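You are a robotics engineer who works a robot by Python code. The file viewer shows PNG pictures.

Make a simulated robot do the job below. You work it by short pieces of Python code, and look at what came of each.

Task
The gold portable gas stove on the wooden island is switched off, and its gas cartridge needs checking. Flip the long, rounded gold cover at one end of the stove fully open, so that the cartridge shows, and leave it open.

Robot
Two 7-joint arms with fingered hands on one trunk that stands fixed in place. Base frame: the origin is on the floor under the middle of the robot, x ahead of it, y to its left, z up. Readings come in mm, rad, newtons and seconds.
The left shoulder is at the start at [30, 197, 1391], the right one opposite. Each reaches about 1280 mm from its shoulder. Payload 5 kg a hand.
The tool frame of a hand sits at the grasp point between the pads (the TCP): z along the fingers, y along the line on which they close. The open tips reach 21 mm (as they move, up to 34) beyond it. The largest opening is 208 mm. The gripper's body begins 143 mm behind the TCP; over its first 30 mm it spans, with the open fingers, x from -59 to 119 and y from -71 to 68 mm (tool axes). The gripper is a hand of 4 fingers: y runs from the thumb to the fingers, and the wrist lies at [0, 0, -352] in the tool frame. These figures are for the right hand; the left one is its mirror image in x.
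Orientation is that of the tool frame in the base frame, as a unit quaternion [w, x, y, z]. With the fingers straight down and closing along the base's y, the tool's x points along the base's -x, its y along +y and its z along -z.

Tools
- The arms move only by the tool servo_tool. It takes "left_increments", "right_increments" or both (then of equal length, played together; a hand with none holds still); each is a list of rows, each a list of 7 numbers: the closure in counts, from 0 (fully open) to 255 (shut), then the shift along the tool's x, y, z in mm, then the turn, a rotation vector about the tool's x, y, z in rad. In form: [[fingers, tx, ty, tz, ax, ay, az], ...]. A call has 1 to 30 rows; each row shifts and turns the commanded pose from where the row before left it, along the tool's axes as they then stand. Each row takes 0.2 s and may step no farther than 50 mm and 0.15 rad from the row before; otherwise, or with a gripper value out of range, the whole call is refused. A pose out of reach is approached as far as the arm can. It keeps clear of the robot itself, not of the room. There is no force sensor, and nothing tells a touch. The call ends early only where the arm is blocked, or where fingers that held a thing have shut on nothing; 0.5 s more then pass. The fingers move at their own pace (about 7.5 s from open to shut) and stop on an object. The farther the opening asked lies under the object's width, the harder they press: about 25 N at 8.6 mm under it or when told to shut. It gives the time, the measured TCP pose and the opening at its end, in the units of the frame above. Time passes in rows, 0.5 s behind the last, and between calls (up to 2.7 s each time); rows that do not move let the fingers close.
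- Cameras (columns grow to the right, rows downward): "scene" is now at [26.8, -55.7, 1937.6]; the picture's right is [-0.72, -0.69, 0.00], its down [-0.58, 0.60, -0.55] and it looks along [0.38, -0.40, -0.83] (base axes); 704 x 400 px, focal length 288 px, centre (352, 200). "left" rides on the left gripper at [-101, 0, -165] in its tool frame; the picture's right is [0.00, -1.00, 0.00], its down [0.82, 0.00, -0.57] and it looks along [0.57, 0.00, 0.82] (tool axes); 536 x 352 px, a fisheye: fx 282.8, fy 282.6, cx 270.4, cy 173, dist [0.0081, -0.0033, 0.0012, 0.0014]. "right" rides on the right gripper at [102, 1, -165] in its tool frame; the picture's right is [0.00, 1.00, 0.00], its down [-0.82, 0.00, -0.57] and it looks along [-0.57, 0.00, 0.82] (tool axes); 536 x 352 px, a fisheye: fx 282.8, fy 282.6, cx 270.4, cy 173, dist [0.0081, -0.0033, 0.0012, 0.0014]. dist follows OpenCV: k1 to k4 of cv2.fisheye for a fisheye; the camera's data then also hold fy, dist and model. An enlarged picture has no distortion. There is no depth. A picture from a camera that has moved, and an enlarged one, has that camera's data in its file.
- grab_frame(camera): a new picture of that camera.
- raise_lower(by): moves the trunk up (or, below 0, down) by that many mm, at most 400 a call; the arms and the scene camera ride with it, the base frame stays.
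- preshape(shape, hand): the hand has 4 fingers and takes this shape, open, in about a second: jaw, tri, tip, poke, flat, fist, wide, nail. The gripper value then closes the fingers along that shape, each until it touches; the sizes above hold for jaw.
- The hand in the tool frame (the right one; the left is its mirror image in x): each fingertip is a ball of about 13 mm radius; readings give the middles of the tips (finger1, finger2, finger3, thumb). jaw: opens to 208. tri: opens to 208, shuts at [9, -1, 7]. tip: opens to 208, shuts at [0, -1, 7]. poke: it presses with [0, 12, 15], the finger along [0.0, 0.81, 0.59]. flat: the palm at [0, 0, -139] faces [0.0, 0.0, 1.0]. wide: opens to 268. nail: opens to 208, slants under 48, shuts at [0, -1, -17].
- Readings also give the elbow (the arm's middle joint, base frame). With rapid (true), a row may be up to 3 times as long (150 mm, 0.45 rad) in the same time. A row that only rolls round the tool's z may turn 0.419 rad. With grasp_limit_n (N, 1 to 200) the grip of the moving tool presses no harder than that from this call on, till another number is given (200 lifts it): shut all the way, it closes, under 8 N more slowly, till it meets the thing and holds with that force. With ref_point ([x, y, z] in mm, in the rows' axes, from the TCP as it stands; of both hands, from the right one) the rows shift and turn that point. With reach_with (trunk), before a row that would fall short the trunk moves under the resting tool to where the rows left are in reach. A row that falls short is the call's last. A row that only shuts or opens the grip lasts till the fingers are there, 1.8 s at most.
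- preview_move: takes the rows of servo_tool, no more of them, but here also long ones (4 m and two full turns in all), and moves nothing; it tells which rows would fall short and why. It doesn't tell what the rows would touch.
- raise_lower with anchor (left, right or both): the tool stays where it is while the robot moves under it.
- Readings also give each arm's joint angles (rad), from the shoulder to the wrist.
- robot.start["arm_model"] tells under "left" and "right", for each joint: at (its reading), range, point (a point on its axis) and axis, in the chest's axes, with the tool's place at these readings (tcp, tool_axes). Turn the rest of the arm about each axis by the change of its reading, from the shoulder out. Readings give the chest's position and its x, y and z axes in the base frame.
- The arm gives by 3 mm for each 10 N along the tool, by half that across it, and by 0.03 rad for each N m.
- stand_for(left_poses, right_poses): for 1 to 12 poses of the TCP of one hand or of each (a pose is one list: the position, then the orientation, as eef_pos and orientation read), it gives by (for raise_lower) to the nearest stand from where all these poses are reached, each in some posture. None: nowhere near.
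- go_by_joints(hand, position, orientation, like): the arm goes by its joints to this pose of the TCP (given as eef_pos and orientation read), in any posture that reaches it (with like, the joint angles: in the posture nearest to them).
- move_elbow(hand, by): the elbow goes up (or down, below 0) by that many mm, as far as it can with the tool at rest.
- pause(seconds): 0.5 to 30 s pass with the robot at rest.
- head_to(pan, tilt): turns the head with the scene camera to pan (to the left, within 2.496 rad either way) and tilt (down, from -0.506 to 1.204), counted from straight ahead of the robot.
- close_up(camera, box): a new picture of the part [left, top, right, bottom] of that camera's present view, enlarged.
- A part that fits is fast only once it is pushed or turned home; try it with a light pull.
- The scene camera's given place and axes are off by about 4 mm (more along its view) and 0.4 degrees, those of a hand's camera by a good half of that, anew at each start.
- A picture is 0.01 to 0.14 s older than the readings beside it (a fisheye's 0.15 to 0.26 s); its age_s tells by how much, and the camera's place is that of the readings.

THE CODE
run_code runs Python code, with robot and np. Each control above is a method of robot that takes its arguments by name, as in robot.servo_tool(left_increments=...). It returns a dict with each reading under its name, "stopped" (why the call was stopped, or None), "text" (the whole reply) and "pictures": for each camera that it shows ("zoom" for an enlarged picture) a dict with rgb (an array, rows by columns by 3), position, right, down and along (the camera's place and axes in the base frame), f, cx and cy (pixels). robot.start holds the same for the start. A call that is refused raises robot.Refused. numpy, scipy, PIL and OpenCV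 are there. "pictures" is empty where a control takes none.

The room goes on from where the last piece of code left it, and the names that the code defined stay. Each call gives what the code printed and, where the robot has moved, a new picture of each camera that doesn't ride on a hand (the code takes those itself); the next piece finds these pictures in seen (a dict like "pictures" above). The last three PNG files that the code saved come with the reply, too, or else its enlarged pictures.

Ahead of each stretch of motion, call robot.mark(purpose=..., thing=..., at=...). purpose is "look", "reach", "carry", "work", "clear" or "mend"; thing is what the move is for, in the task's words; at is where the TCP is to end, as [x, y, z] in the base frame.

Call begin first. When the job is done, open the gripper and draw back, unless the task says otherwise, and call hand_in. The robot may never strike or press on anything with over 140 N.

Request:
begin()

```text
The code runs in /workdir/runs/start0.
time: 0.0
left_eef_pos: [751.4, -61.2, 1216.9]
left_orientation: [-0.001, 0.0, 1.0, 0.0]
left_finger_gap: 208.0
left_shape: jaw
left_fingertips: [[-36.5, 117.8, 8.1], [-0.3, 117.5, 8.1], [36.8, 116.0, 7.9], [0.2, -120.1, 5.7]]
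left_joint angles: [-0.557, 0.85, -0.269, 1.319, -0.14, 1.121, 2.002]
left_elbow: [364.8, 113.9, 1726.2]
right_eef_pos: [558.1, -549.8, 1228.8]
right_orientation: [-0.001, 0.0, 1.0, 0.001]
right_finger_gap: 208.1
right_shape: jaw
right_fingertips: [[36.4, 116.3, 9.2], [0.1, 115.9, 8.5], [-37.1, 115.2, 9.0], [-0.2, -118.4, 5.8]]
right_joint angles: [0.487, 0.262, 0.026, 1.747, -0.38, 1.002, -1.847]
right_elbow: [176.6, -424.9, 1788.2]
trunk travel left (down, up): [-244.0, 246.0]
chest position: [5.3, -3.4, 1390.0]
chest axes: [[1.0, -0.0002, -0.0038], [0.0002, 1.0, 0.002], [0.0038, -0.002, 1.0]]
head pan, tilt: [-0.808, 0.983]
at 0 s; pictures: scene
```

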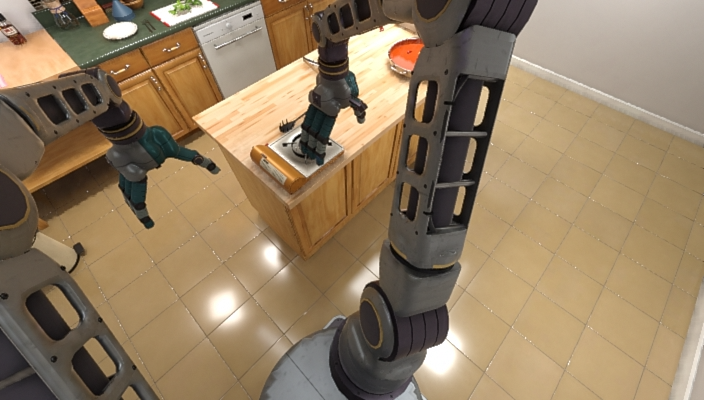

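```python
from PIL import Image
import json
print(robot.start.keys())
print(robot.start['arm_model'])
def save(p,name,s=1):
    im=Image.fromarray(p['rgb'].astype(np.uint8))
    if s!=1: im=im.resize((int(im.width*s),int(im.height*s)),Image.LANCZOS)
    im.save(name)
def info(p): return {k:v for k,v in p.items() if k!='rgb'}
z0=robot.close_up(camera='scene',box=[235,105,365,205])['pictures']['zoom']; print(info(z0), z0['rgb'].shape)
save(z0,'z0.png')
r0=robot.grab_frame(camera='right')['pictures']['right']; print(info(r0)); save(r0,'r0.png',2)
l0=robot.grab_frame(camera='left')['pictures']['left']; print(info(l0)); save(l0,'l0.png',2)
s0=robot.start['pictures']['scene']; print(info(s0))
```

```text
dict_keys(['stopped', 'text', 'time', 'left_eef_pos', 'left_orientation', 'left_finger_gap', 'left_shape', 'left_fingertips', 'left_joint angles', 'left_elbow', 'right_eef_pos', 'right_orientation', 'right_finger_gap', 'right_shape', 'right_fingertips', 'right_joint angles', 'right_elbow', 'trunk travel left (down, up)', 'chest position', 'chest axes', 'head pan, tilt', 'pictures', 'arm_model'])
{'left': {'at': [-0.55641, 0.84928, -0.26948, 1.31877, -0.1391, 1.1198, 2.00224], 'range': [[-2.25147, 2.25147], [-1.46608, 2.05949], [-2.56563, 2.56563], [0.03491, 2.56563], [-2.86234, 2.86234], [-2.00713, 2.00713], [-3.00197, 3.00197]], 'point': [[25.3, 138.3, -165.7], [24.6, 199.7, 1.4], [115.7, 179.0, 110.4], [357.7, 115.4, 337.1], [492.8, 59.8, 315.0], [739.1, -53.7, 186.1], [739.6, -53.9, 116.1]], 'axis': [[-0.0036, 0.3448, 0.9387], [0.5293, 0.7971, -0.2908], [-0.6346, 0.1444, -0.7592], [0.3603, 0.9244, -0.1253], [-0.8204, 0.3779, 0.4292], [0.4183, 0.9083, -0.0001], [-0.0068, 0.0032, 1.0]], 'slides': [False, False, False, False, False, False, False], 'tcp': [741.5, -54.8, -166.0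], 'tool_axes': [[-1.0, 0.0002, -0.0068], [0.0002, 1.0, -0.0032], [0.0068, -0.0032, -1.0]]}, 'right': {'at': [0.48677, 0.26267, 0.02688, 1.74725, -0.38118, 1.00164, -1.84638], 'range': [[-2.25147, 2.25147], [-1.46608, 2.05949], [-2.56563, 2.56563], [0.03491, 2.56563], [-2.86234, 2.86234], [-2.00713, 2.00713], [-3.00197, 3.00197]], 'point': [[25.3, -133.3, -165.1], [24.6, -194.0, 2.2], [57.1, -257.7, 126.7], [170.2, -419.7, 400.5], [301.4, -473.5, 359.1], [545.9, -542.9, 199.1], [546.3, -543.1, 129.1]], 'axis': [[0.0036, 0.341, -0.9401], [0.4667, 0.8309, 0.3032], [0.2261, -0.4435, 0.8673], [0.4434, 0.8396, 0.3137], [0.8142, -0.2309, -0.5328], [0.2722, 0.9622, -0.0012], [0.0068, -0.0031, -1.0]], 'slides': [False, False, False, False, False, False, False], 'tcp': [548.2, -544.0, -153.1], 'tool_axes': [[-1.0, 0.0001, -0.0068], [0.0001, 1.0, -0.0031], [0.0068, -0.0031, -1.0]]}}
{'position': array([  26.8,  -55.7, 1937.6]), 'right': array([-0.7232, -0.6906,  0.0014]), 'down': array([-0.5764,  0.6025, -0.552 ]), 'along': array([ 0.3804, -0.4   , -0.8338]), 'f': 1150.6, 'cx': 560.0, 'cy': 380.0, 'age_s': 0.103} (400, 704, 3)
{'position': array([ 455.7, -548.8, 1392.4]), 'right': array([0.0043, 1.    , 0.0011]), 'down': array([ 0.8213, -0.0042,  0.5705]), 'along': array([ 0.5705, -0.0015, -0.8213]), 'f': 282.8, 'cx': 270.4, 'cy': 173.0, 'fy': 282.6, 'dist': array([ 0.0081, -0.0033,  0.0012,  0.0014]), 'model': 'fisheye', 'age_s': 0.217}
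{'position': array([ 850.8,  -59.5, 1381. ]), 'right': array([ 4.4e-03, -1.0e+00,  2.0e-04]), 'down': array([-0.8193, -0.0035,  0.5734]), 'along': array([-0.5734, -0.0027, -0.8193]), 'f': 282.8, 'cx': 270.4, 'cy': 173.0, 'fy': 282.6, 'dist': array([ 0.0081, -0.0033,  0.0012,  0.0014]), 'model': 'fisheye', 'age_s': 0.205}
{'position': array([  26.8,  -55.7, 1937.6]), 'right': array([-0.7232, -0.6906,  0.0014]), 'down': array([-0.5764,  0.6025, -0.552 ]), 'along': array([ 0.3804, -0.4   , -0.8338]), 'f': 287.6, 'cx': 352.0, 'cy': 200.0, 'age_s': 0.103}
at 0 s; pictures: z0.png, r0.png, l0.png
```

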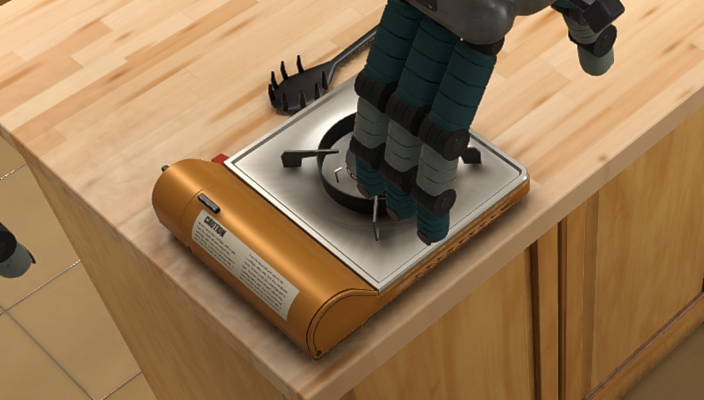

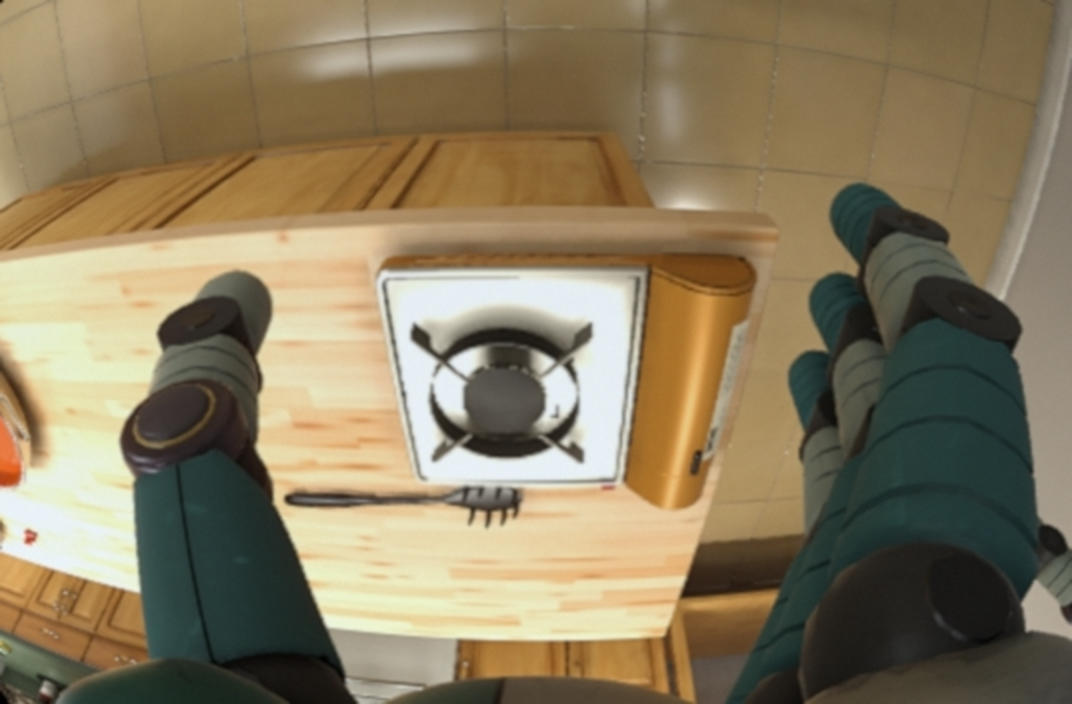

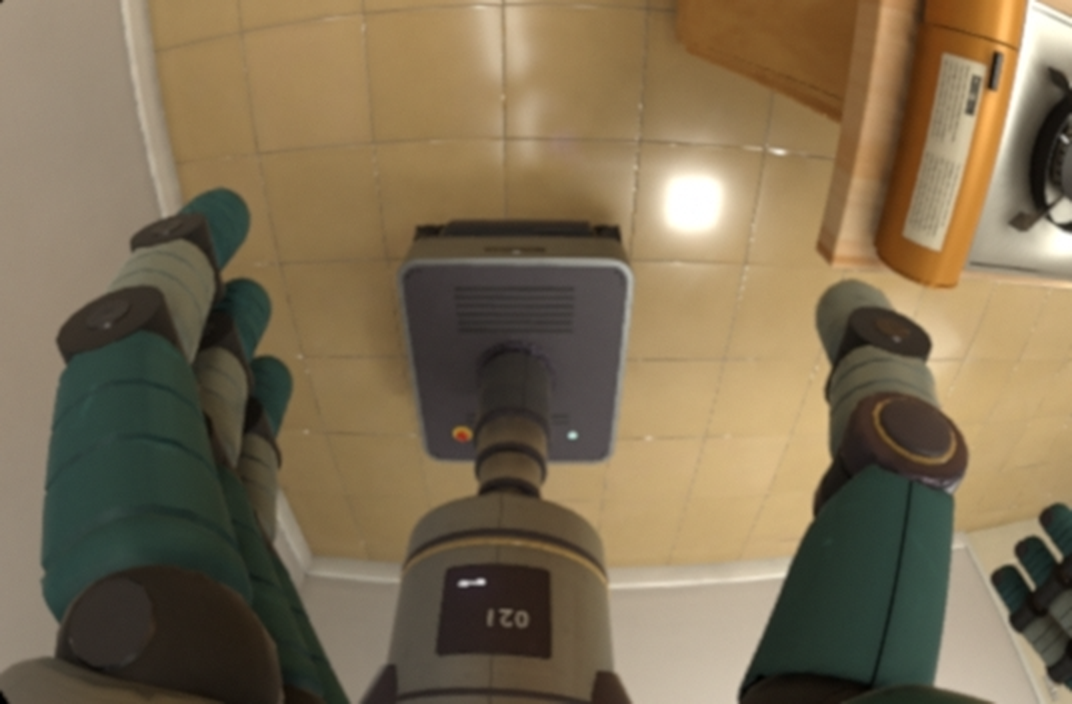

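```python
z1=robot.close_up(camera='scene',box=[245,135,315,200])['pictures']['zoom']; print(info(z1), z1['rgb'].shape)
save(z1,'z1.png',1.6)
z2=robot.close_up(camera='right',box=[290,110,410,270])['pictures']['zoom']; print(info(z2), z2['rgb'].shape)
save(z2,'z2.png',2)
z3=robot.close_up(camera='left',box=[410,0,536,160])['pictures']['zoom']; print(info(z3), z3['rgb'].shape)
save(z3,'z3.png',2)
```

```text
{'position': array([  26.8,  -55.7, 1937.6]), 'right': array([-0.7232, -0.6906,  0.0014]), 'down': array([-0.5764,  0.6025, -0.552 ]), 'along': array([ 0.3804, -0.4   , -0.8338]), 'f': 1770.1, 'cx': 795.1, 'cy': 400.0, 'age_s': 0.103} (400, 704, 3)
{'position': array([ 455.7, -548.8, 1392.4]), 'right': array([0.0043, 1.    , 0.0011]), 'down': array([ 0.8213, -0.0042,  0.5705]), 'along': array([ 0.5705, -0.0015, -0.8213]), 'f': 840.9, 'cx': 2.5, 'cy': 207.5, 'age_s': 0.217} (536, 536, 3)
{'position': array([ 850.8,  -59.5, 1381. ]), 'right': array([ 4.4e-03, -1.0e+00,  2.0e-04]), 'down': array([-0.8193, -0.0035,  0.5734]), 'along': array([-0.5734, -0.0027, -0.8193]), 'f': 466.8, 'cx': -250.9, 'cy': 535.8, 'age_s': 0.205} (536, 536, 3)
at 0 s; pictures: z1.png, z2.png, z3.png
```

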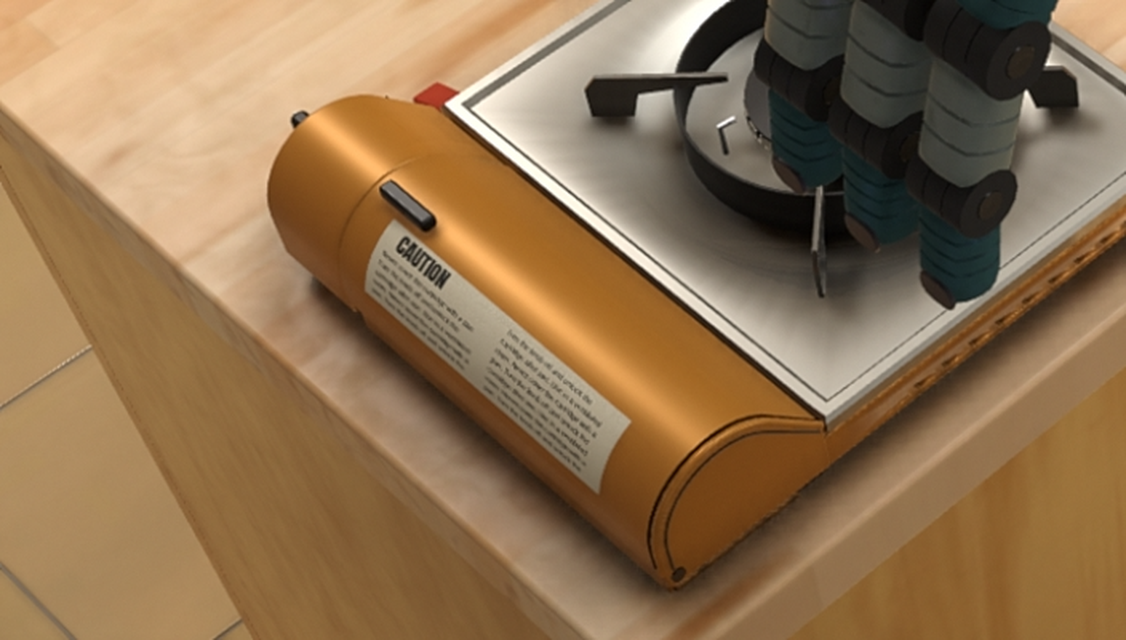

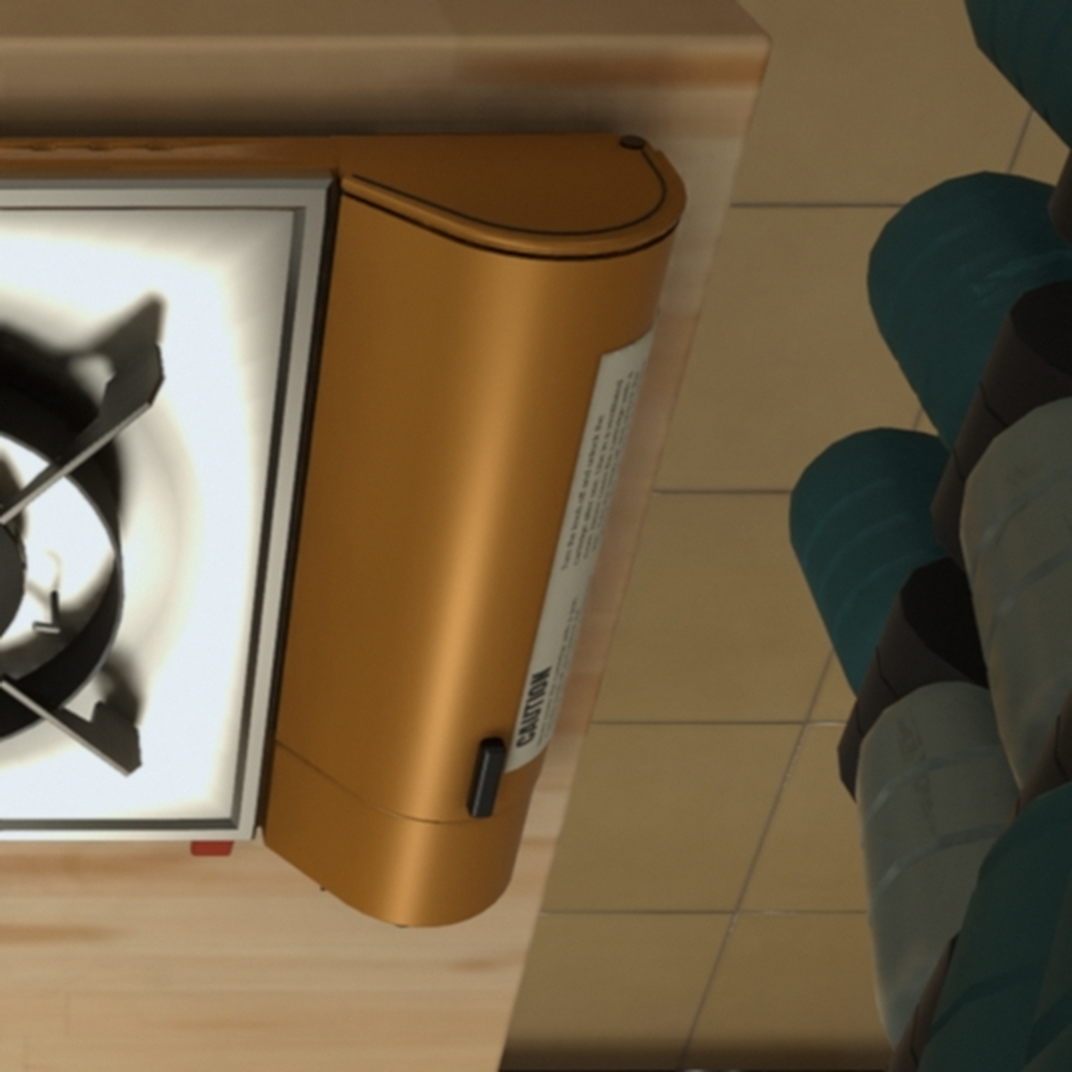

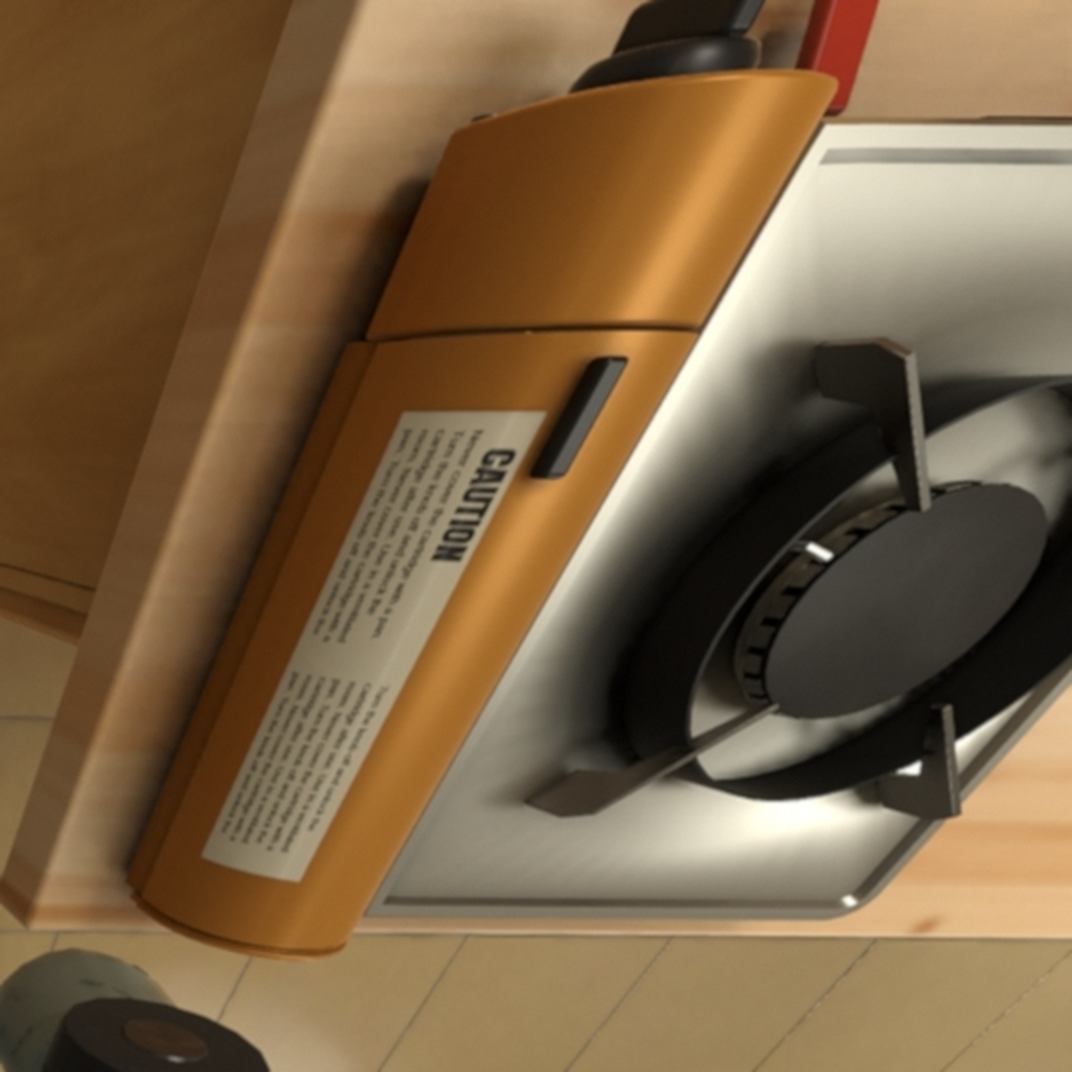

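```python
def ray(p,u,v):
    if p.get('model')=='fisheye':
        import cv2
        K=np.array([[p['f'],0,p['cx']],[0,p['fy'],p['cy']],[0,0,1]])
        x,y=cv2.fisheye.undistortPoints(np.array([[[u,v]]],float),K,np.array(p['dist'],float))[0,0]
    else:
        x=(u-p['cx'])/p['f']; y=(v-p['cy'])/p['f']
    d=p['along']+x*p['right']+y*p['down']
    return np.array(p['position'],float), d/np.linalg.norm(d)
def tri(*obs):
    A=np.zeros((3,3));b=np.zeros(3);R=[]
    for p,u,v in obs:
        o,d=ray(p,u,v); M=np.eye(3)-np.outer(d,d); A+=M;b+=M@o;R.append((o,M))
    X=np.linalg.solve(A,b)
    return X.round(1),[round(float(np.linalg.norm(M@(X-o))),1) for o,M in R]
def proj(p,X):
    d=np.array(X,float)-p['position']; c=np.array([d@p['right'],d@p['down'],d@p['along']])
    if p.get('model')=='fisheye':
        r=np.hypot(c[0],c[1]); th=np.arctan2(r,c[2]); k=p['dist']; td=th*(1+k[0]*th**2+k[1]*th**4+k[2]*th**6+k[3]*th**8)
        return np.array([p['cx']+p['f']*td*c[0]/r,p['cy']+p['fy']*td*c[1]/r])
    return np.array([p['cx']+p['f']*c[0]/c[2],p['cy']+p['f']*c[1]/c[2]])
def onplane(p,u,v,ax,val):
    o,d=ray(p,u,v); return (o+d*(val-o[ax])/d[ax]).round(1)
A=lambda u,v:(z1,u/1.6,v/1.6); B=lambda u,v:(z2,u/2,v/2); C=lambda u,v:(z3,u/2,v/2)
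print('pin',tri(A(679,574),B(631,142)))
print('tab near',tri(A(428,222),B(491,744),C(552,472)))
print('tab far',tri(A(390,186),B(482,812),C(612,362)))
print('plate near corner',tri(A(826,417),B(333,178)))
print('plate far corner',tri(A(445,104),B(254,838)))
print('label near top',tri(A(631,419),B(602,355),C(301,881)))
print('label far top',tri(A(391,221),B(507,772),C(546,411)))
print('label near bot',tri(A(599,493),C(202,856)))
print('label far bot',tri(A(365,290),C(402,411)))
print('island corner',tri((z0,303,396),B(770,40),C(30,922)))
z4=robot.close_up(camera='scene',box=[250,143,285,168])['pictures']['zoom']; save(z4,'z4.png',1.6)
z5=robot.close_up(camera='right',box=[325,210,370,255])['pictures']['zoom']; save(z5,'z5.png',2)
z6=robot.close_up(camera='left',box=[475,12,520,57])['pictures']['zoom']; save(z6,'z6.png',2)
print(info(z4),info(z5),info(z6))
```

```text
pin (array([ 665. , -374.1,  967.7]), [4.9, 4.9])
tab near (array([ 840.6, -397.5, 1026.9]), [7.6, 5.6, 2.6])
tab far (array([ 868.5, -397.1, 1028.3]), [6.9, 4.6, 2.8])
plate near corner (array([ 664.5, -460.6,  992.7]), [6.3, 6.3])
plate far corner (array([ 934.9, -461.1,  983. ]), [6.3, 6.3])
label near top (array([ 698.9, -390.5, 1024. ]), [6.6, 5.2, 2.6])
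label far top (array([ 856.7, -388.8, 1022.9]), [7.2, 5.3, 2.7])
label near bot (array([ 700. , -362.8, 1003.5]), [2.8, 2.8])
label far bot (array([ 855.4, -360.8, 1005.2]), [3.5, 3.5])
island corner (array([ 643.9, -332.9,  950.2]), [7.8, 6.6, 3.0])
{'position': array([  26.8,  -55.7, 1937.6]), 'right': array([-0.7232, -0.6906,  0.0014]), 'down': array([-0.5764,  0.6025, -0.552 ]), 'along': array([ 0.3804, -0.4   , -0.8338]), 'f': 4602.2, 'cx': 1704.0, 'cy': 912.0, 'age_s': 0.103} {'position': array([ 455.7, -548.8, 1392.4]), 'right': array([0.0043, 1.    , 0.0011]), 'down': array([ 0.8213, -0.0042,  0.5705]), 'along': array([ 0.5705, -0.0015, -0.8213]), 'f': 1999.5, 'cx': -306.7, 'cy': -177.0, 'age_s': 0.217} {'position': array([ 850.8,  -59.5, 1381. ]), 'right': array([ 4.4e-03, -1.0e+00,  2.0e-04]), 'down': array([-0.8193, -0.0035,  0.5734]), 'along': array([-0.5734, -0.0027, -0.8193]), 'f': 1094.2, 'cx': -1036.6, 'cy': 1069.0, 'age_s': 0.205}
at 0 s; pictures: z4.png, z5.png, z6.png
```

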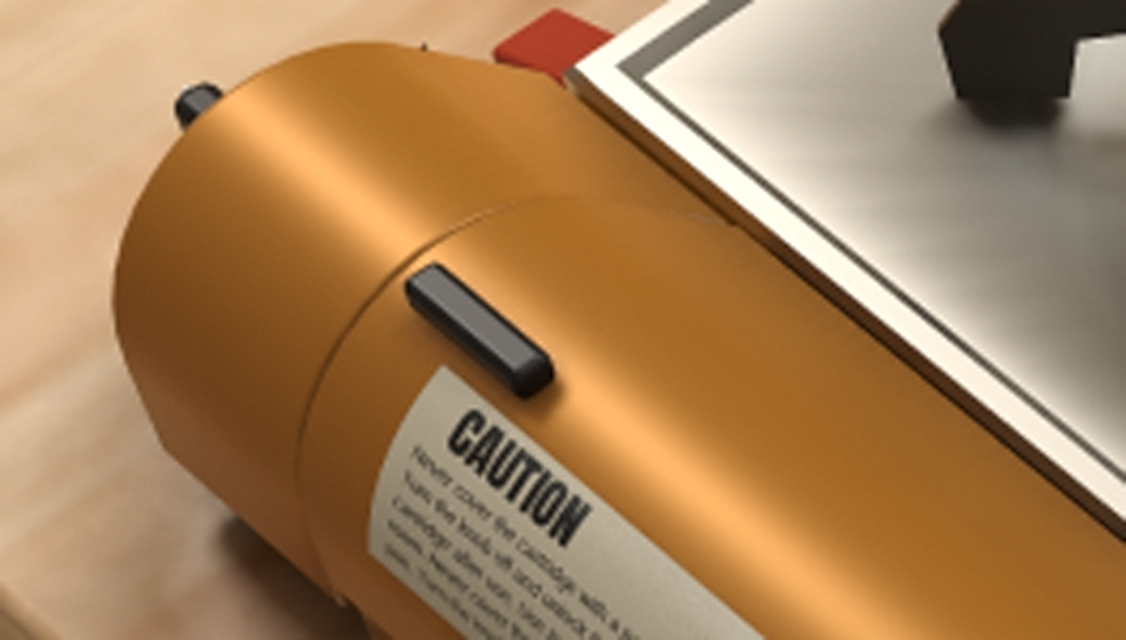

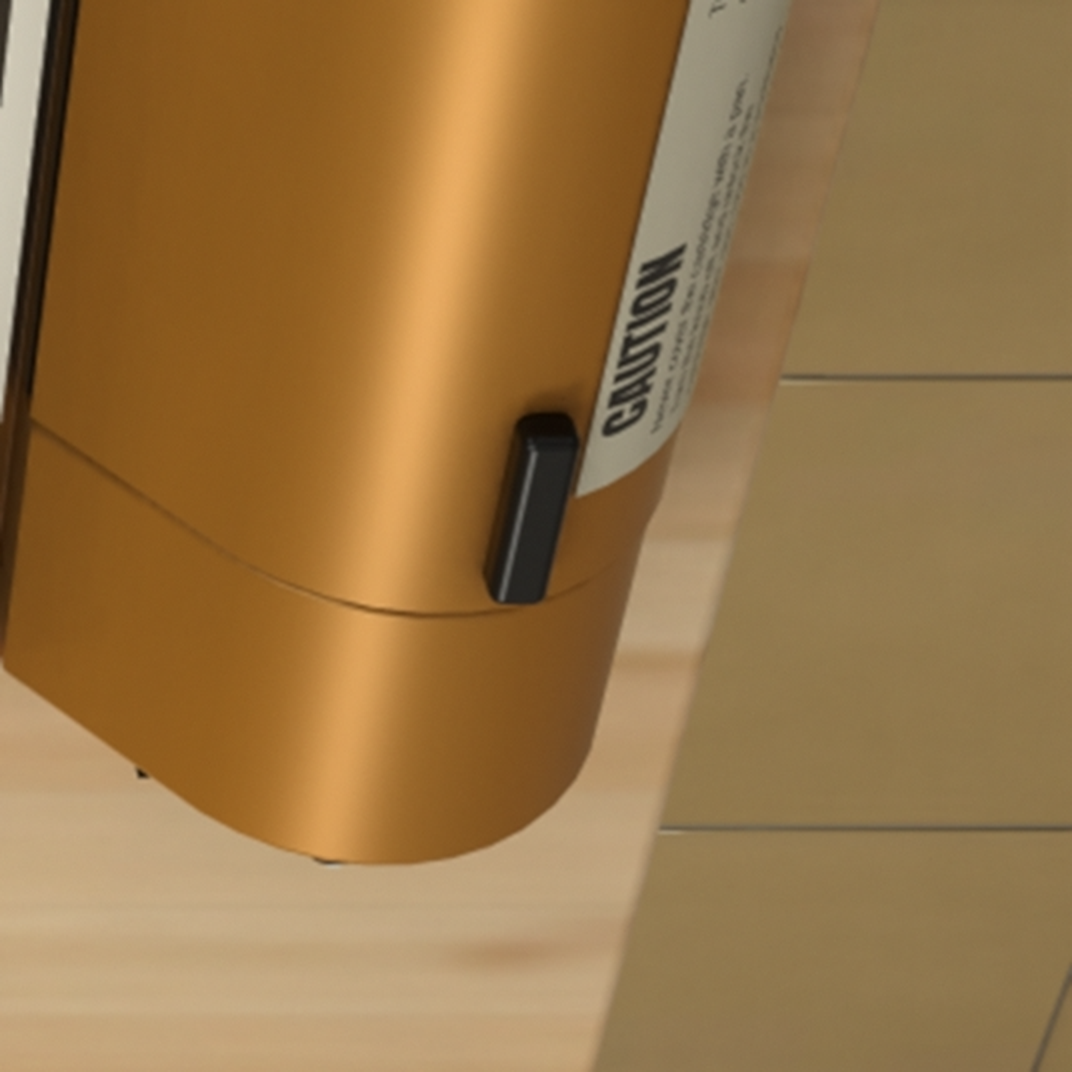

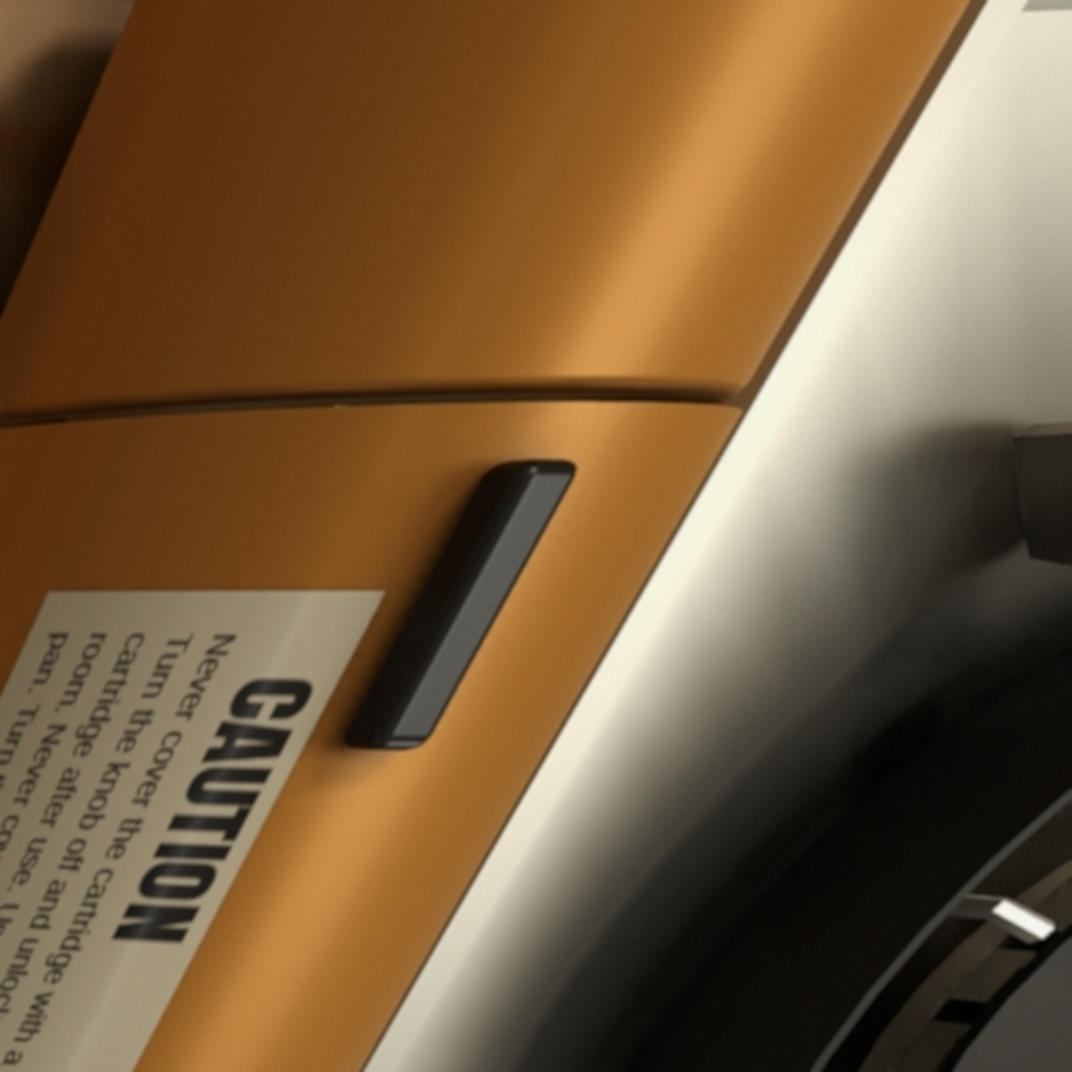

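```python
from scipy.optimize import least_squares
from scipy.spatial.transform import Rotation as Rot
np.set_printoptions(suppress=True,precision=3,linewidth=160)
D=lambda u,v:(z4,u/1.6,v/1.6); E=lambda u,v:(z5,u/2,v/2); F=lambda u,v:(z6,u/2,v/2)
for p in (z0,z1,z4,s0): p['cam']=0
for p in (z2,z5,r0): p['cam']=1
for p in (z3,z6,l0): p['cam']=2
pts={
'pin':[A(679,574),B(631,142)],
'tabnear':[D(530,368),E(547,447),F(410,738)],
'tabfar':[D(425,273),E(520,598),F(553,473)],
'pl_near':[A(826,417),B(333,178)],
'pl_far':[A(445,104),B(254,838)],
'lab_nt':[A(631,419),B(602,355),C(301,881)],
'lab_ft':[D(443,366),E(577,497),F(385,591)],
'lab_nb':[A(599,493),C(202,856)],
'lab_fb':[D(369,551),F(48,592)],
'corner':[(z0,303,396),B(770,40),C(30,922)],
'C':[D(461,424),E(625,430),F(270,683)],
}
def adj(p,c):
    q=dict(p); e=c[p['cam']]; 
    Rc=np.array([p['right'],p['down'],p['along']]).T
    R=Rc@Rot.from_rotvec(e[3:]).as_matrix()
    q['position']=p['position']+Rc@e[:3]; q['right'],q['down'],q['along']=R.T
    return q
sig=np.array([[4,4,6,.007,.007,.007],[2.3,2.3,3,.004,.004,.004],[2.3,2.3,3,.004,.004,.004]])
def BA(pts):
    names=list(pts); X0=np.array([tri(*pts[n])[0] for n in names])
    def res(x):
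        c=x[:18].reshape(3,6)*sig; X=x[18:].reshape(-1,3); r=list(x[:18])
        for n,P in zip(names,X):
            for p,u,v in pts[n]:
                r+=list((proj(adj(p,c),P)-[u,v])/1.0)
        return r
    s=least_squares(res,np.r_[np.zeros(18),X0.ravel()],loss='soft_l1',f_scale=2)
    return s.x[:18].reshape(3,6)*sig, dict(zip(names,s.x[18:].reshape(-1,3))), s
del pts['C']
c,X,s=BA(pts); print(c); print(np.round(s.fun[18:],1))
for n in X: print(n,X[n].round(1))
a2=adj(z2,c); a1=adj(z1,c); a5=adj(z5,c); a3=adj(z3,c)
xs=X['pin'][0]
print('end profile (outer seam) from right cam')
for u,v in [(343,193),(400,215),(460,241),(520,255),(570,258),(620,252),(660,238),(682,215)]:
    print(onplane(a2,u/2,v/2,0,xs+4))
print('scene')
for u,v in [(824,419),(780,415),(745,417),(710,435),(680,465),(658,500),(648,535),(652,562),(660,578)]:
    print(onplane(a1,u/1.6,v/1.6,0,xs+4))
```

```text
[[ 1.834  0.159 -3.688 -0.006  0.005  0.001]
 [ 1.241  0.49   0.203 -0.003  0.001 -0.001]
 [ 1.054 -0.483  0.647 -0.     0.001  0.   ]]
[-1.3 -1.1 -0.3 -1.5  1.2 -2.   1.1 -0.4 -0.7 -0.7 -0.8  0.9 -0.9  0.4  0.3  0.5  0.4  0.3  0.1  0.4  0.2  0.6 -0.1  0.6  0.   0.2  0.   0.1  0.1  0.  -0.1
 -0.3  0.  -0.3 -0.   0.  -0.   0.1  0.1  0.  -0.1  0.5  0.4  0.   0.9  1.8 -0.   1.1  0.1  0.4]
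pin [ 661.8 -373.7  965. ]
tabnear [ 837.9 -398.  1027.8]
tabfar [ 866.3 -397.6 1028.2]
pl_near [ 661.2 -460.5  989.7]
pl_far [ 922.4 -460.3  988.9]
lab_nt [ 696.7 -391.2 1021.7]
lab_ft [ 854.  -390.2 1021.4]
lab_nb [ 696.4 -367.5  994.4]
lab_fb [ 853.9 -366.5  994.6]
corner [ 641.1 -333.4  946.7]
end profile (outer seam) from right cam
[ 665.8 -457.2  989. ]
[ 665.8 -444.3 1001.5]
[ 665.8 -431.8 1015.6]
[ 665.8 -418.3 1022.9]
[ 665.8 -406.2 1024.5]
[ 665.8 -392.8 1021.5]
[ 665.8 -380.4 1014.3]
[ 665.8 -370.7 1002. ]
scene
[ 665.8 -462.   983.1]
[ 665.8 -441.4 1005.2]
[ 665.8 -425.1 1019.1]
[ 665.8 -407.4 1023.8]
[ 665.8 -390.7 1019.6]
[ 665.8 -376.9 1009.3]
[ 665.8 -368.1  993.8]
[ 665.8 -366.2  976.4]
[ 665.8 -367.5  963.3]
at 0 s; pictures: none, as the robot has not moved
```

```python
from PIL import ImageDraw
a4=adj(z4,c); a6=adj(z6,c)
S=30; y0,zt=-415,1040
im=Image.new('RGB',(1000,800),'white'); dr=ImageDraw.Draw(im)
T=lambda y,z:((y-y0)*S,(zt-z)*S)
for y in range(-415,-380,5): dr.line([T(y,1040),T(y,1000)],fill='#ddd'); dr.text(T(y,1039),str(y),fill='black')
for z in range(1015,1040,5): dr.line([T(-415,z),T(-380,z)],fill='#ddd'); dr.text(T(-415,z),str(z),fill='black')
def ln(p,u,v,col):
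    P=onplane(p,u,v,2,1040);Q=onplane(p,u,v,2,1010); dr.line([T(P[1],P[2]),T(Q[1],Q[2])],fill=col,width=2)
for u in (418,463,500,504): ln(a6,u/2,600/2,'red')
for u in (495,509,517,553,563): ln(a5,u/2,520/2,'blue')
for u,v in ((455,343),(464,325),(480,310),(489,302)): ln(a4,u/1.6,v/1.6,'green')
dr.line([T(-408.5+42.5*np.sin(t),982+42.5*np.cos(t)) for t in np.linspace(-.5,1,50)],fill='orange',width=2)
im.save('sec.png')
H=np.array([852,-373.3,965.])
def Rtool(a):  # a: lean of the hand toward +y (rad)
    return Rot.from_rotvec([-a,0,0])*Rot.from_matrix(np.diag([-1.,1,-1]))
def q(R): x=R.as_quat(); return [x[3],x[0],x[1],x[2]]
def Rq(o): return Rot.from_quat([o[1],o[2],o[3],o[0]])
def rows(P0,R0,way):
    out=[]
    for g,P,R in way:
        out.append([float(g)]+list(map(float,R0.inv().apply(P-P0)))+list(map(float,(R0.inv()*R).as_rotvec()))); P0,R0=P,R
    return out
st=robot.start
P0=np.array(st['left_eef_pos']);R0=Rq(st['left_orientation'])
G=np.array([852,-399.5,1021.]); a0=np.radians(14)
way=[(0,G-Rtool(a0).apply([0,0,40]),Rtool(a0)),(0,G,Rtool(a0))]
for t in np.radians(np.arange(10,121,10)):
    way.append((0,H+Rot.from_rotvec([-t,0,0]).apply(G-H),Rtool(a0+t)))
print(robot.preview_move(left_increments=rows(P0,R0,way))['text'])
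```

```text
left hand would fall short: row 1, 2, 3, 10, 11, 12, 13, 14 (row 1: the arm is stretched; short by 64.0 mm and 0.052 rad; no clear posture reaches the last pose from here; with reach_with the robot looks for a place from which the rows are in reach)
left fingertips at the last pose, as now bent (base frame): [[888.0, -397.0, 882.0], [851.0, -397.0, 882.0], [814.0, -397.0, 882.0], [850.0, -231.0, 1051.0]]
at 0 s; pictures: scene, sec.png
```

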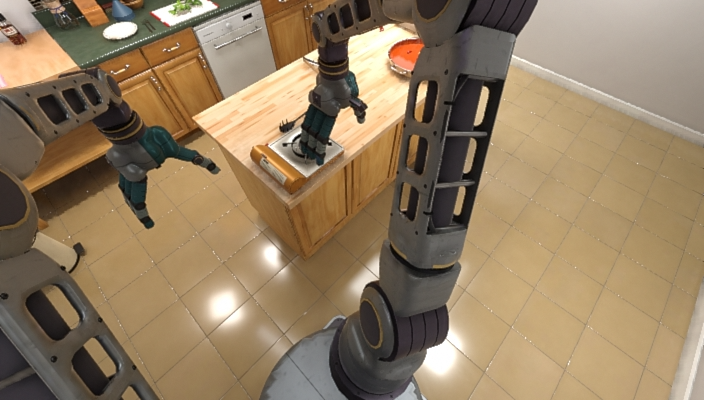

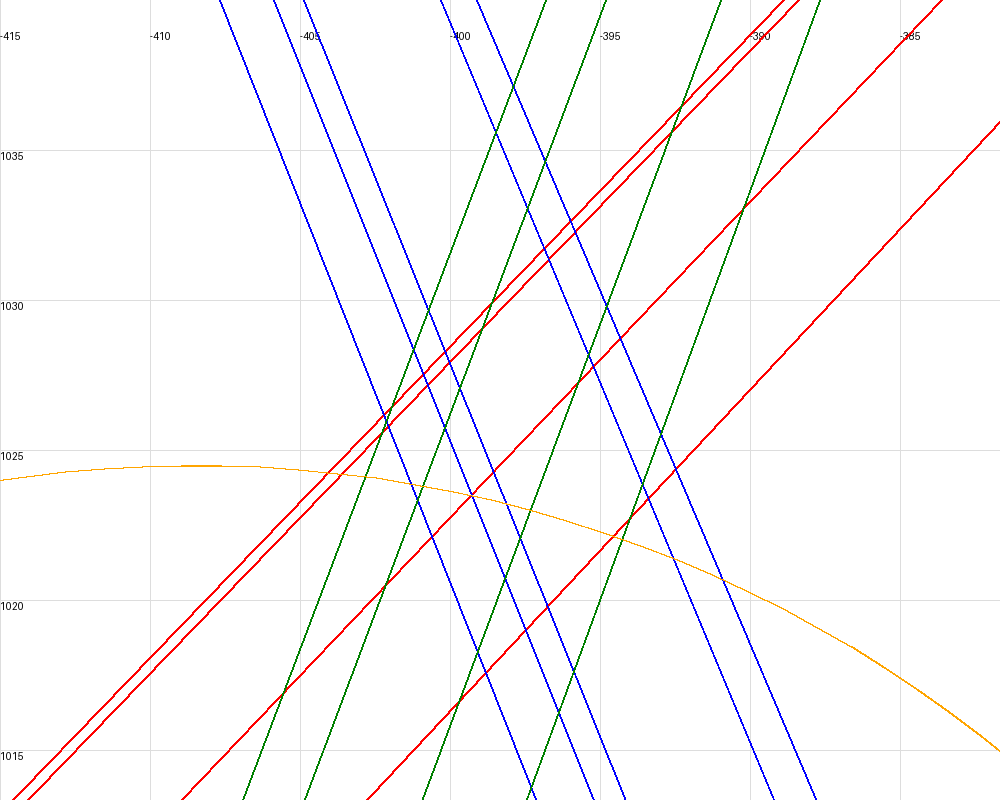

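```python
def Rtool(a,b=0):  # a: wrist leans toward +y, b: wrist leans toward the robot
    return Rot.from_rotvec([-a,0,0])*Rot.from_rotvec([0,-b,0])*Rot.from_matrix(np.diag([-1.,1,-1]))
rad=np.radians
G=np.array([852,-398,1021.])
for b in (10,13,16,20):
  for a0,tmax,aend in ((10,110,100),(10,110,120)):
    poses=[list(G-Rtool(rad(a0),rad(b)).apply([0,0,30]))+q(Rtool(rad(a0),rad(b)))]
    for f in np.linspace(0,1,8):
        poses.append(list(H+Rot.from_rotvec([-rad(tmax*f),0,0]).apply(G-H))+q(Rtool(rad(a0+(aend-a0)*f),rad(b))))
    r=robot.stand_for(left_poses=[[float(v) for v in p] for p in poses]); print(b,aend,r['text'])
# island body corner at the floor and its side
as0=adj(s0,c); ar0=adj(r0,c); al0=adj(l0,c)
print(onplane(as0,305,258,2,0), onplane(ar0,612/2,131/2,2,0))
print(tri((as0,305,258),(ar0,612/2,131/2)))
for x in (660,680,700): print(x,onplane(ar0,655/2,207/2,0,x), onplane(a3,75/2,642/2,0,x), onplane(adj(z0,c),190,399,0,x))
```

```text
10 100 by: None
10 120 by: None
13 100 by: None
13 120 by: None
16 100 by: None
16 120 by: None
20 100 by: None
20 120 by: None
[ 791.9 -392.7    0. ] [ 779.6 -370.7    0. ]
(array([ 762.7, -379.9,   73.4]), [0.1, 0.1])
660 [ 660.  -430.9  853.3] [ 660.  -671.   313.6] [ 660.  -234.5 1037.3]
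680 [ 680.  -419.5  800.3] [ 680.  -607.1  425.4] [ 680.  -240.1 1008.9]
700 [ 700.  -408.   747.4] [ 700.  -543.1  537.2] [ 700.  -245.7  980.5]
at 0 s; pictures: scene
```

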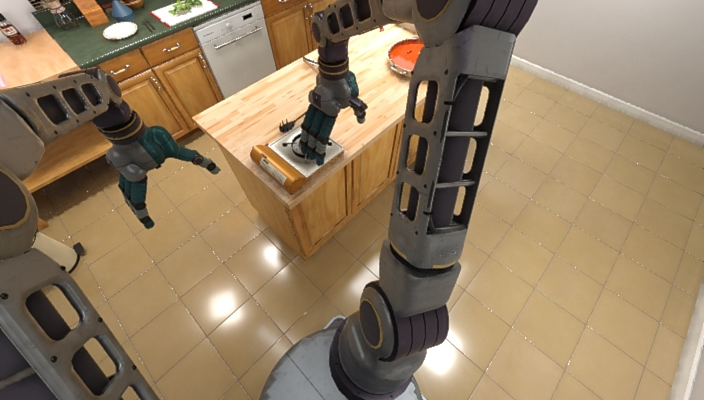

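```python
def pose(P,R): return [float(v) for v in list(P)+q(R)]
def arc(t,G=G): return H+Rot.from_rotvec([-rad(t),0,0]).apply(G-H)
for hand in ('left','right'):
  for b in (0,10,20,30):
    out=[]
    for t,a in ((0,10),(20,30),(40,50),(60,70),(80,90),(100,100),(110,120)):
        r=robot.stand_for(**{hand+'_poses':[pose(arc(t),Rtool(rad(a),rad(b)))]}); out.append(r['by'])
    print(hand,b,out)
```

```text
left 0 [None, None, -100.0, -200.0, -200.0, None, None]
left 10 [None, 0.0, -100.0, -200.0, -200.0, -200.0, None]
left 20 [None, 0.0, -100.0, -200.0, -200.0, -200.0, -200.0]
left 30 [0.0, 0.0, 0.0, 0.0, -100.0, -200.0, -200.0]
right 0 [0.0, 0.0, 100.0, None, None, None, None]
right 10 [0.0, 0.0, 0.0, 0.0, -100.0, -200.0, -200.0]
right 20 [0.0, 0.0, 100.0, 0.0, -100.0, -200.0, -200.0]
right 30 [0.0, 0.0, 0.0, 0.0, -100.0, -200.0, -200.0]
at 0 s; pictures: scene
```

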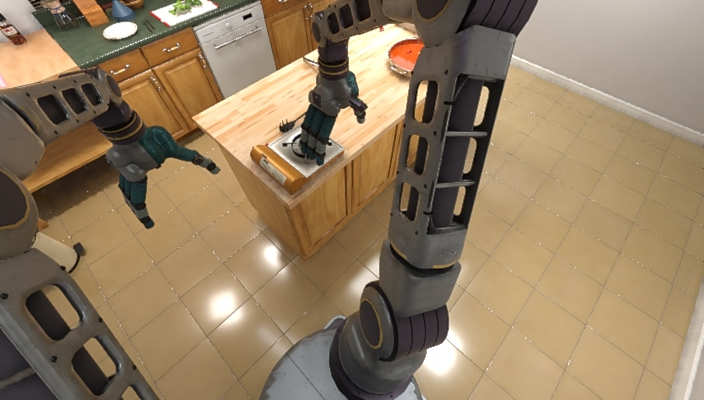

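```python
G=np.array([850,-398,1023.]); H=np.array([850,-373.3,965.])
b=rad(21)
poses=[pose(G-Rtool(rad(16),b).apply([0,0,30]),Rtool(rad(16),b))]+[pose(arc(110*f,G),Rtool(rad(16+(110-16)*f),b)) for f in np.linspace(0,1,8)]
r=robot.stand_for(left_poses=poses); print(r['text'])
if r['by'] is not None and r['by']>=-120:
    robot.mark(purpose='reach',thing='tab of the gold cover',at=[850,-398,1023])
    if r['by']!=0: st=robot.raise_lower(by=r['by'])
    st=robot.preshape(shape='nail',hand='left'); print(st['text'])
    l1=robot.grab_frame(camera='left')['pictures']['left']; save(l1,'l1.png',2)
    zz=robot.close_up(camera='scene',box=[90,110,260,270])['pictures']['zoom']; save(zz,'zz.png',1.6)
```

```text
by: -200.0
at 0 s; pictures: scene
```

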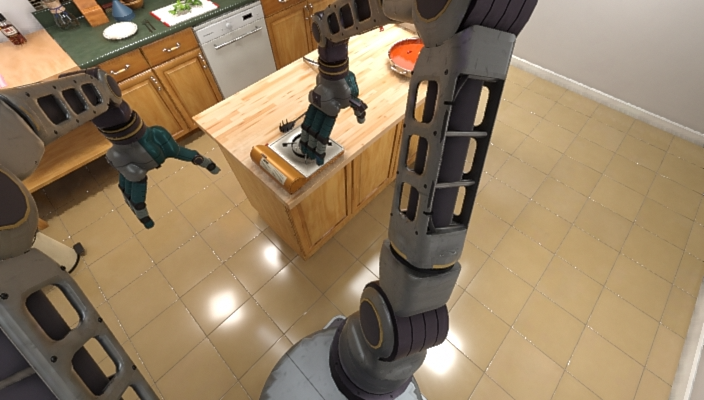

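```python
robot.mark(purpose='reach',thing='tab of the gold cover',at=[850,-398,1023])
st=robot.raise_lower(by=-150)
st=robot.preshape(shape='nail',hand='left'); print(st['text'])
l1=robot.grab_frame(camera='left')['pictures']['left']; save(l1,'l1.png',2)
zz=robot.close_up(camera='scene',box=[90,110,260,270])['pictures']['zoom']; save(zz,'zz.png',1.6)
r1=robot.grab_frame(camera='right')['pictures']['right']; save(r1,'r1.png',2)
P0=np.array(st['left_eef_pos']);R0=Rq(st['left_orientation'])
way=[(0,G-Rtool(rad(16),b).apply([0,0,30]),Rtool(rad(16),b))]+[(0,arc(110*f,G),Rtool(rad(16+(110-16)*f),b)) for f in np.linspace(0,1,12)]
print(robot.preview_move(left_increments=rows(P0,R0,way))['text'])
```

```text
time: 3.3
left_eef_pos: [749.6, -59.6, 1067.1]
left_orientation: [0.0, -0.001, 1.0, 0.002]
left_finger_gap: 208.1
left_shape: nail
left_fingertips: [[-37.1, 162.2, -17.7], [-0.3, 117.5, 8.1], [37.2, 161.4, -18.2], [0.2, -120.1, 5.7]]
left_joint angles: [-0.559, 0.852, -0.271, 1.316, -0.138, 1.122, 2.002]
left_elbow: [362.9, 111.0, 1578.0]
right_eef_pos: [556.7, -548.7, 1078.0]
right_orientation: [-0.001, 0.0, 1.0, 0.001]
right_finger_gap: 208.1
right_shape: jaw
right_fingertips: [[36.4, 116.3, 9.2], [0.1, 115.9, 8.5], [-37.1, 115.2, 9.0], [-0.2, -118.4, 5.8]]
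right_joint angles: [0.49, 0.265, 0.031, 1.745, -0.382, 1.004, -1.845]
right_elbow: [182.0, -421.9, 1636.7]
trunk travel left (down, up): [-94.0, 396.0]
chest position: [3.8, -2.3, 1239.8]
chest axes: [[1.0, 0.0, -0.0038], [0.0, 1.0, 0.0021], [0.0038, -0.0021, 1.0]]
head pan, tilt: [-0.808, 0.983]
every row is in reach
left fingertips at the last pose, as now bent (base frame): [[878.0, -338.0, 808.0], [852.0, -357.0, 863.0], [808.0, -363.0, 817.0], [852.0, -274.0, 1085.0]]
at 3 s; pictures: scene, l1.png, zz.png, r1.png
```

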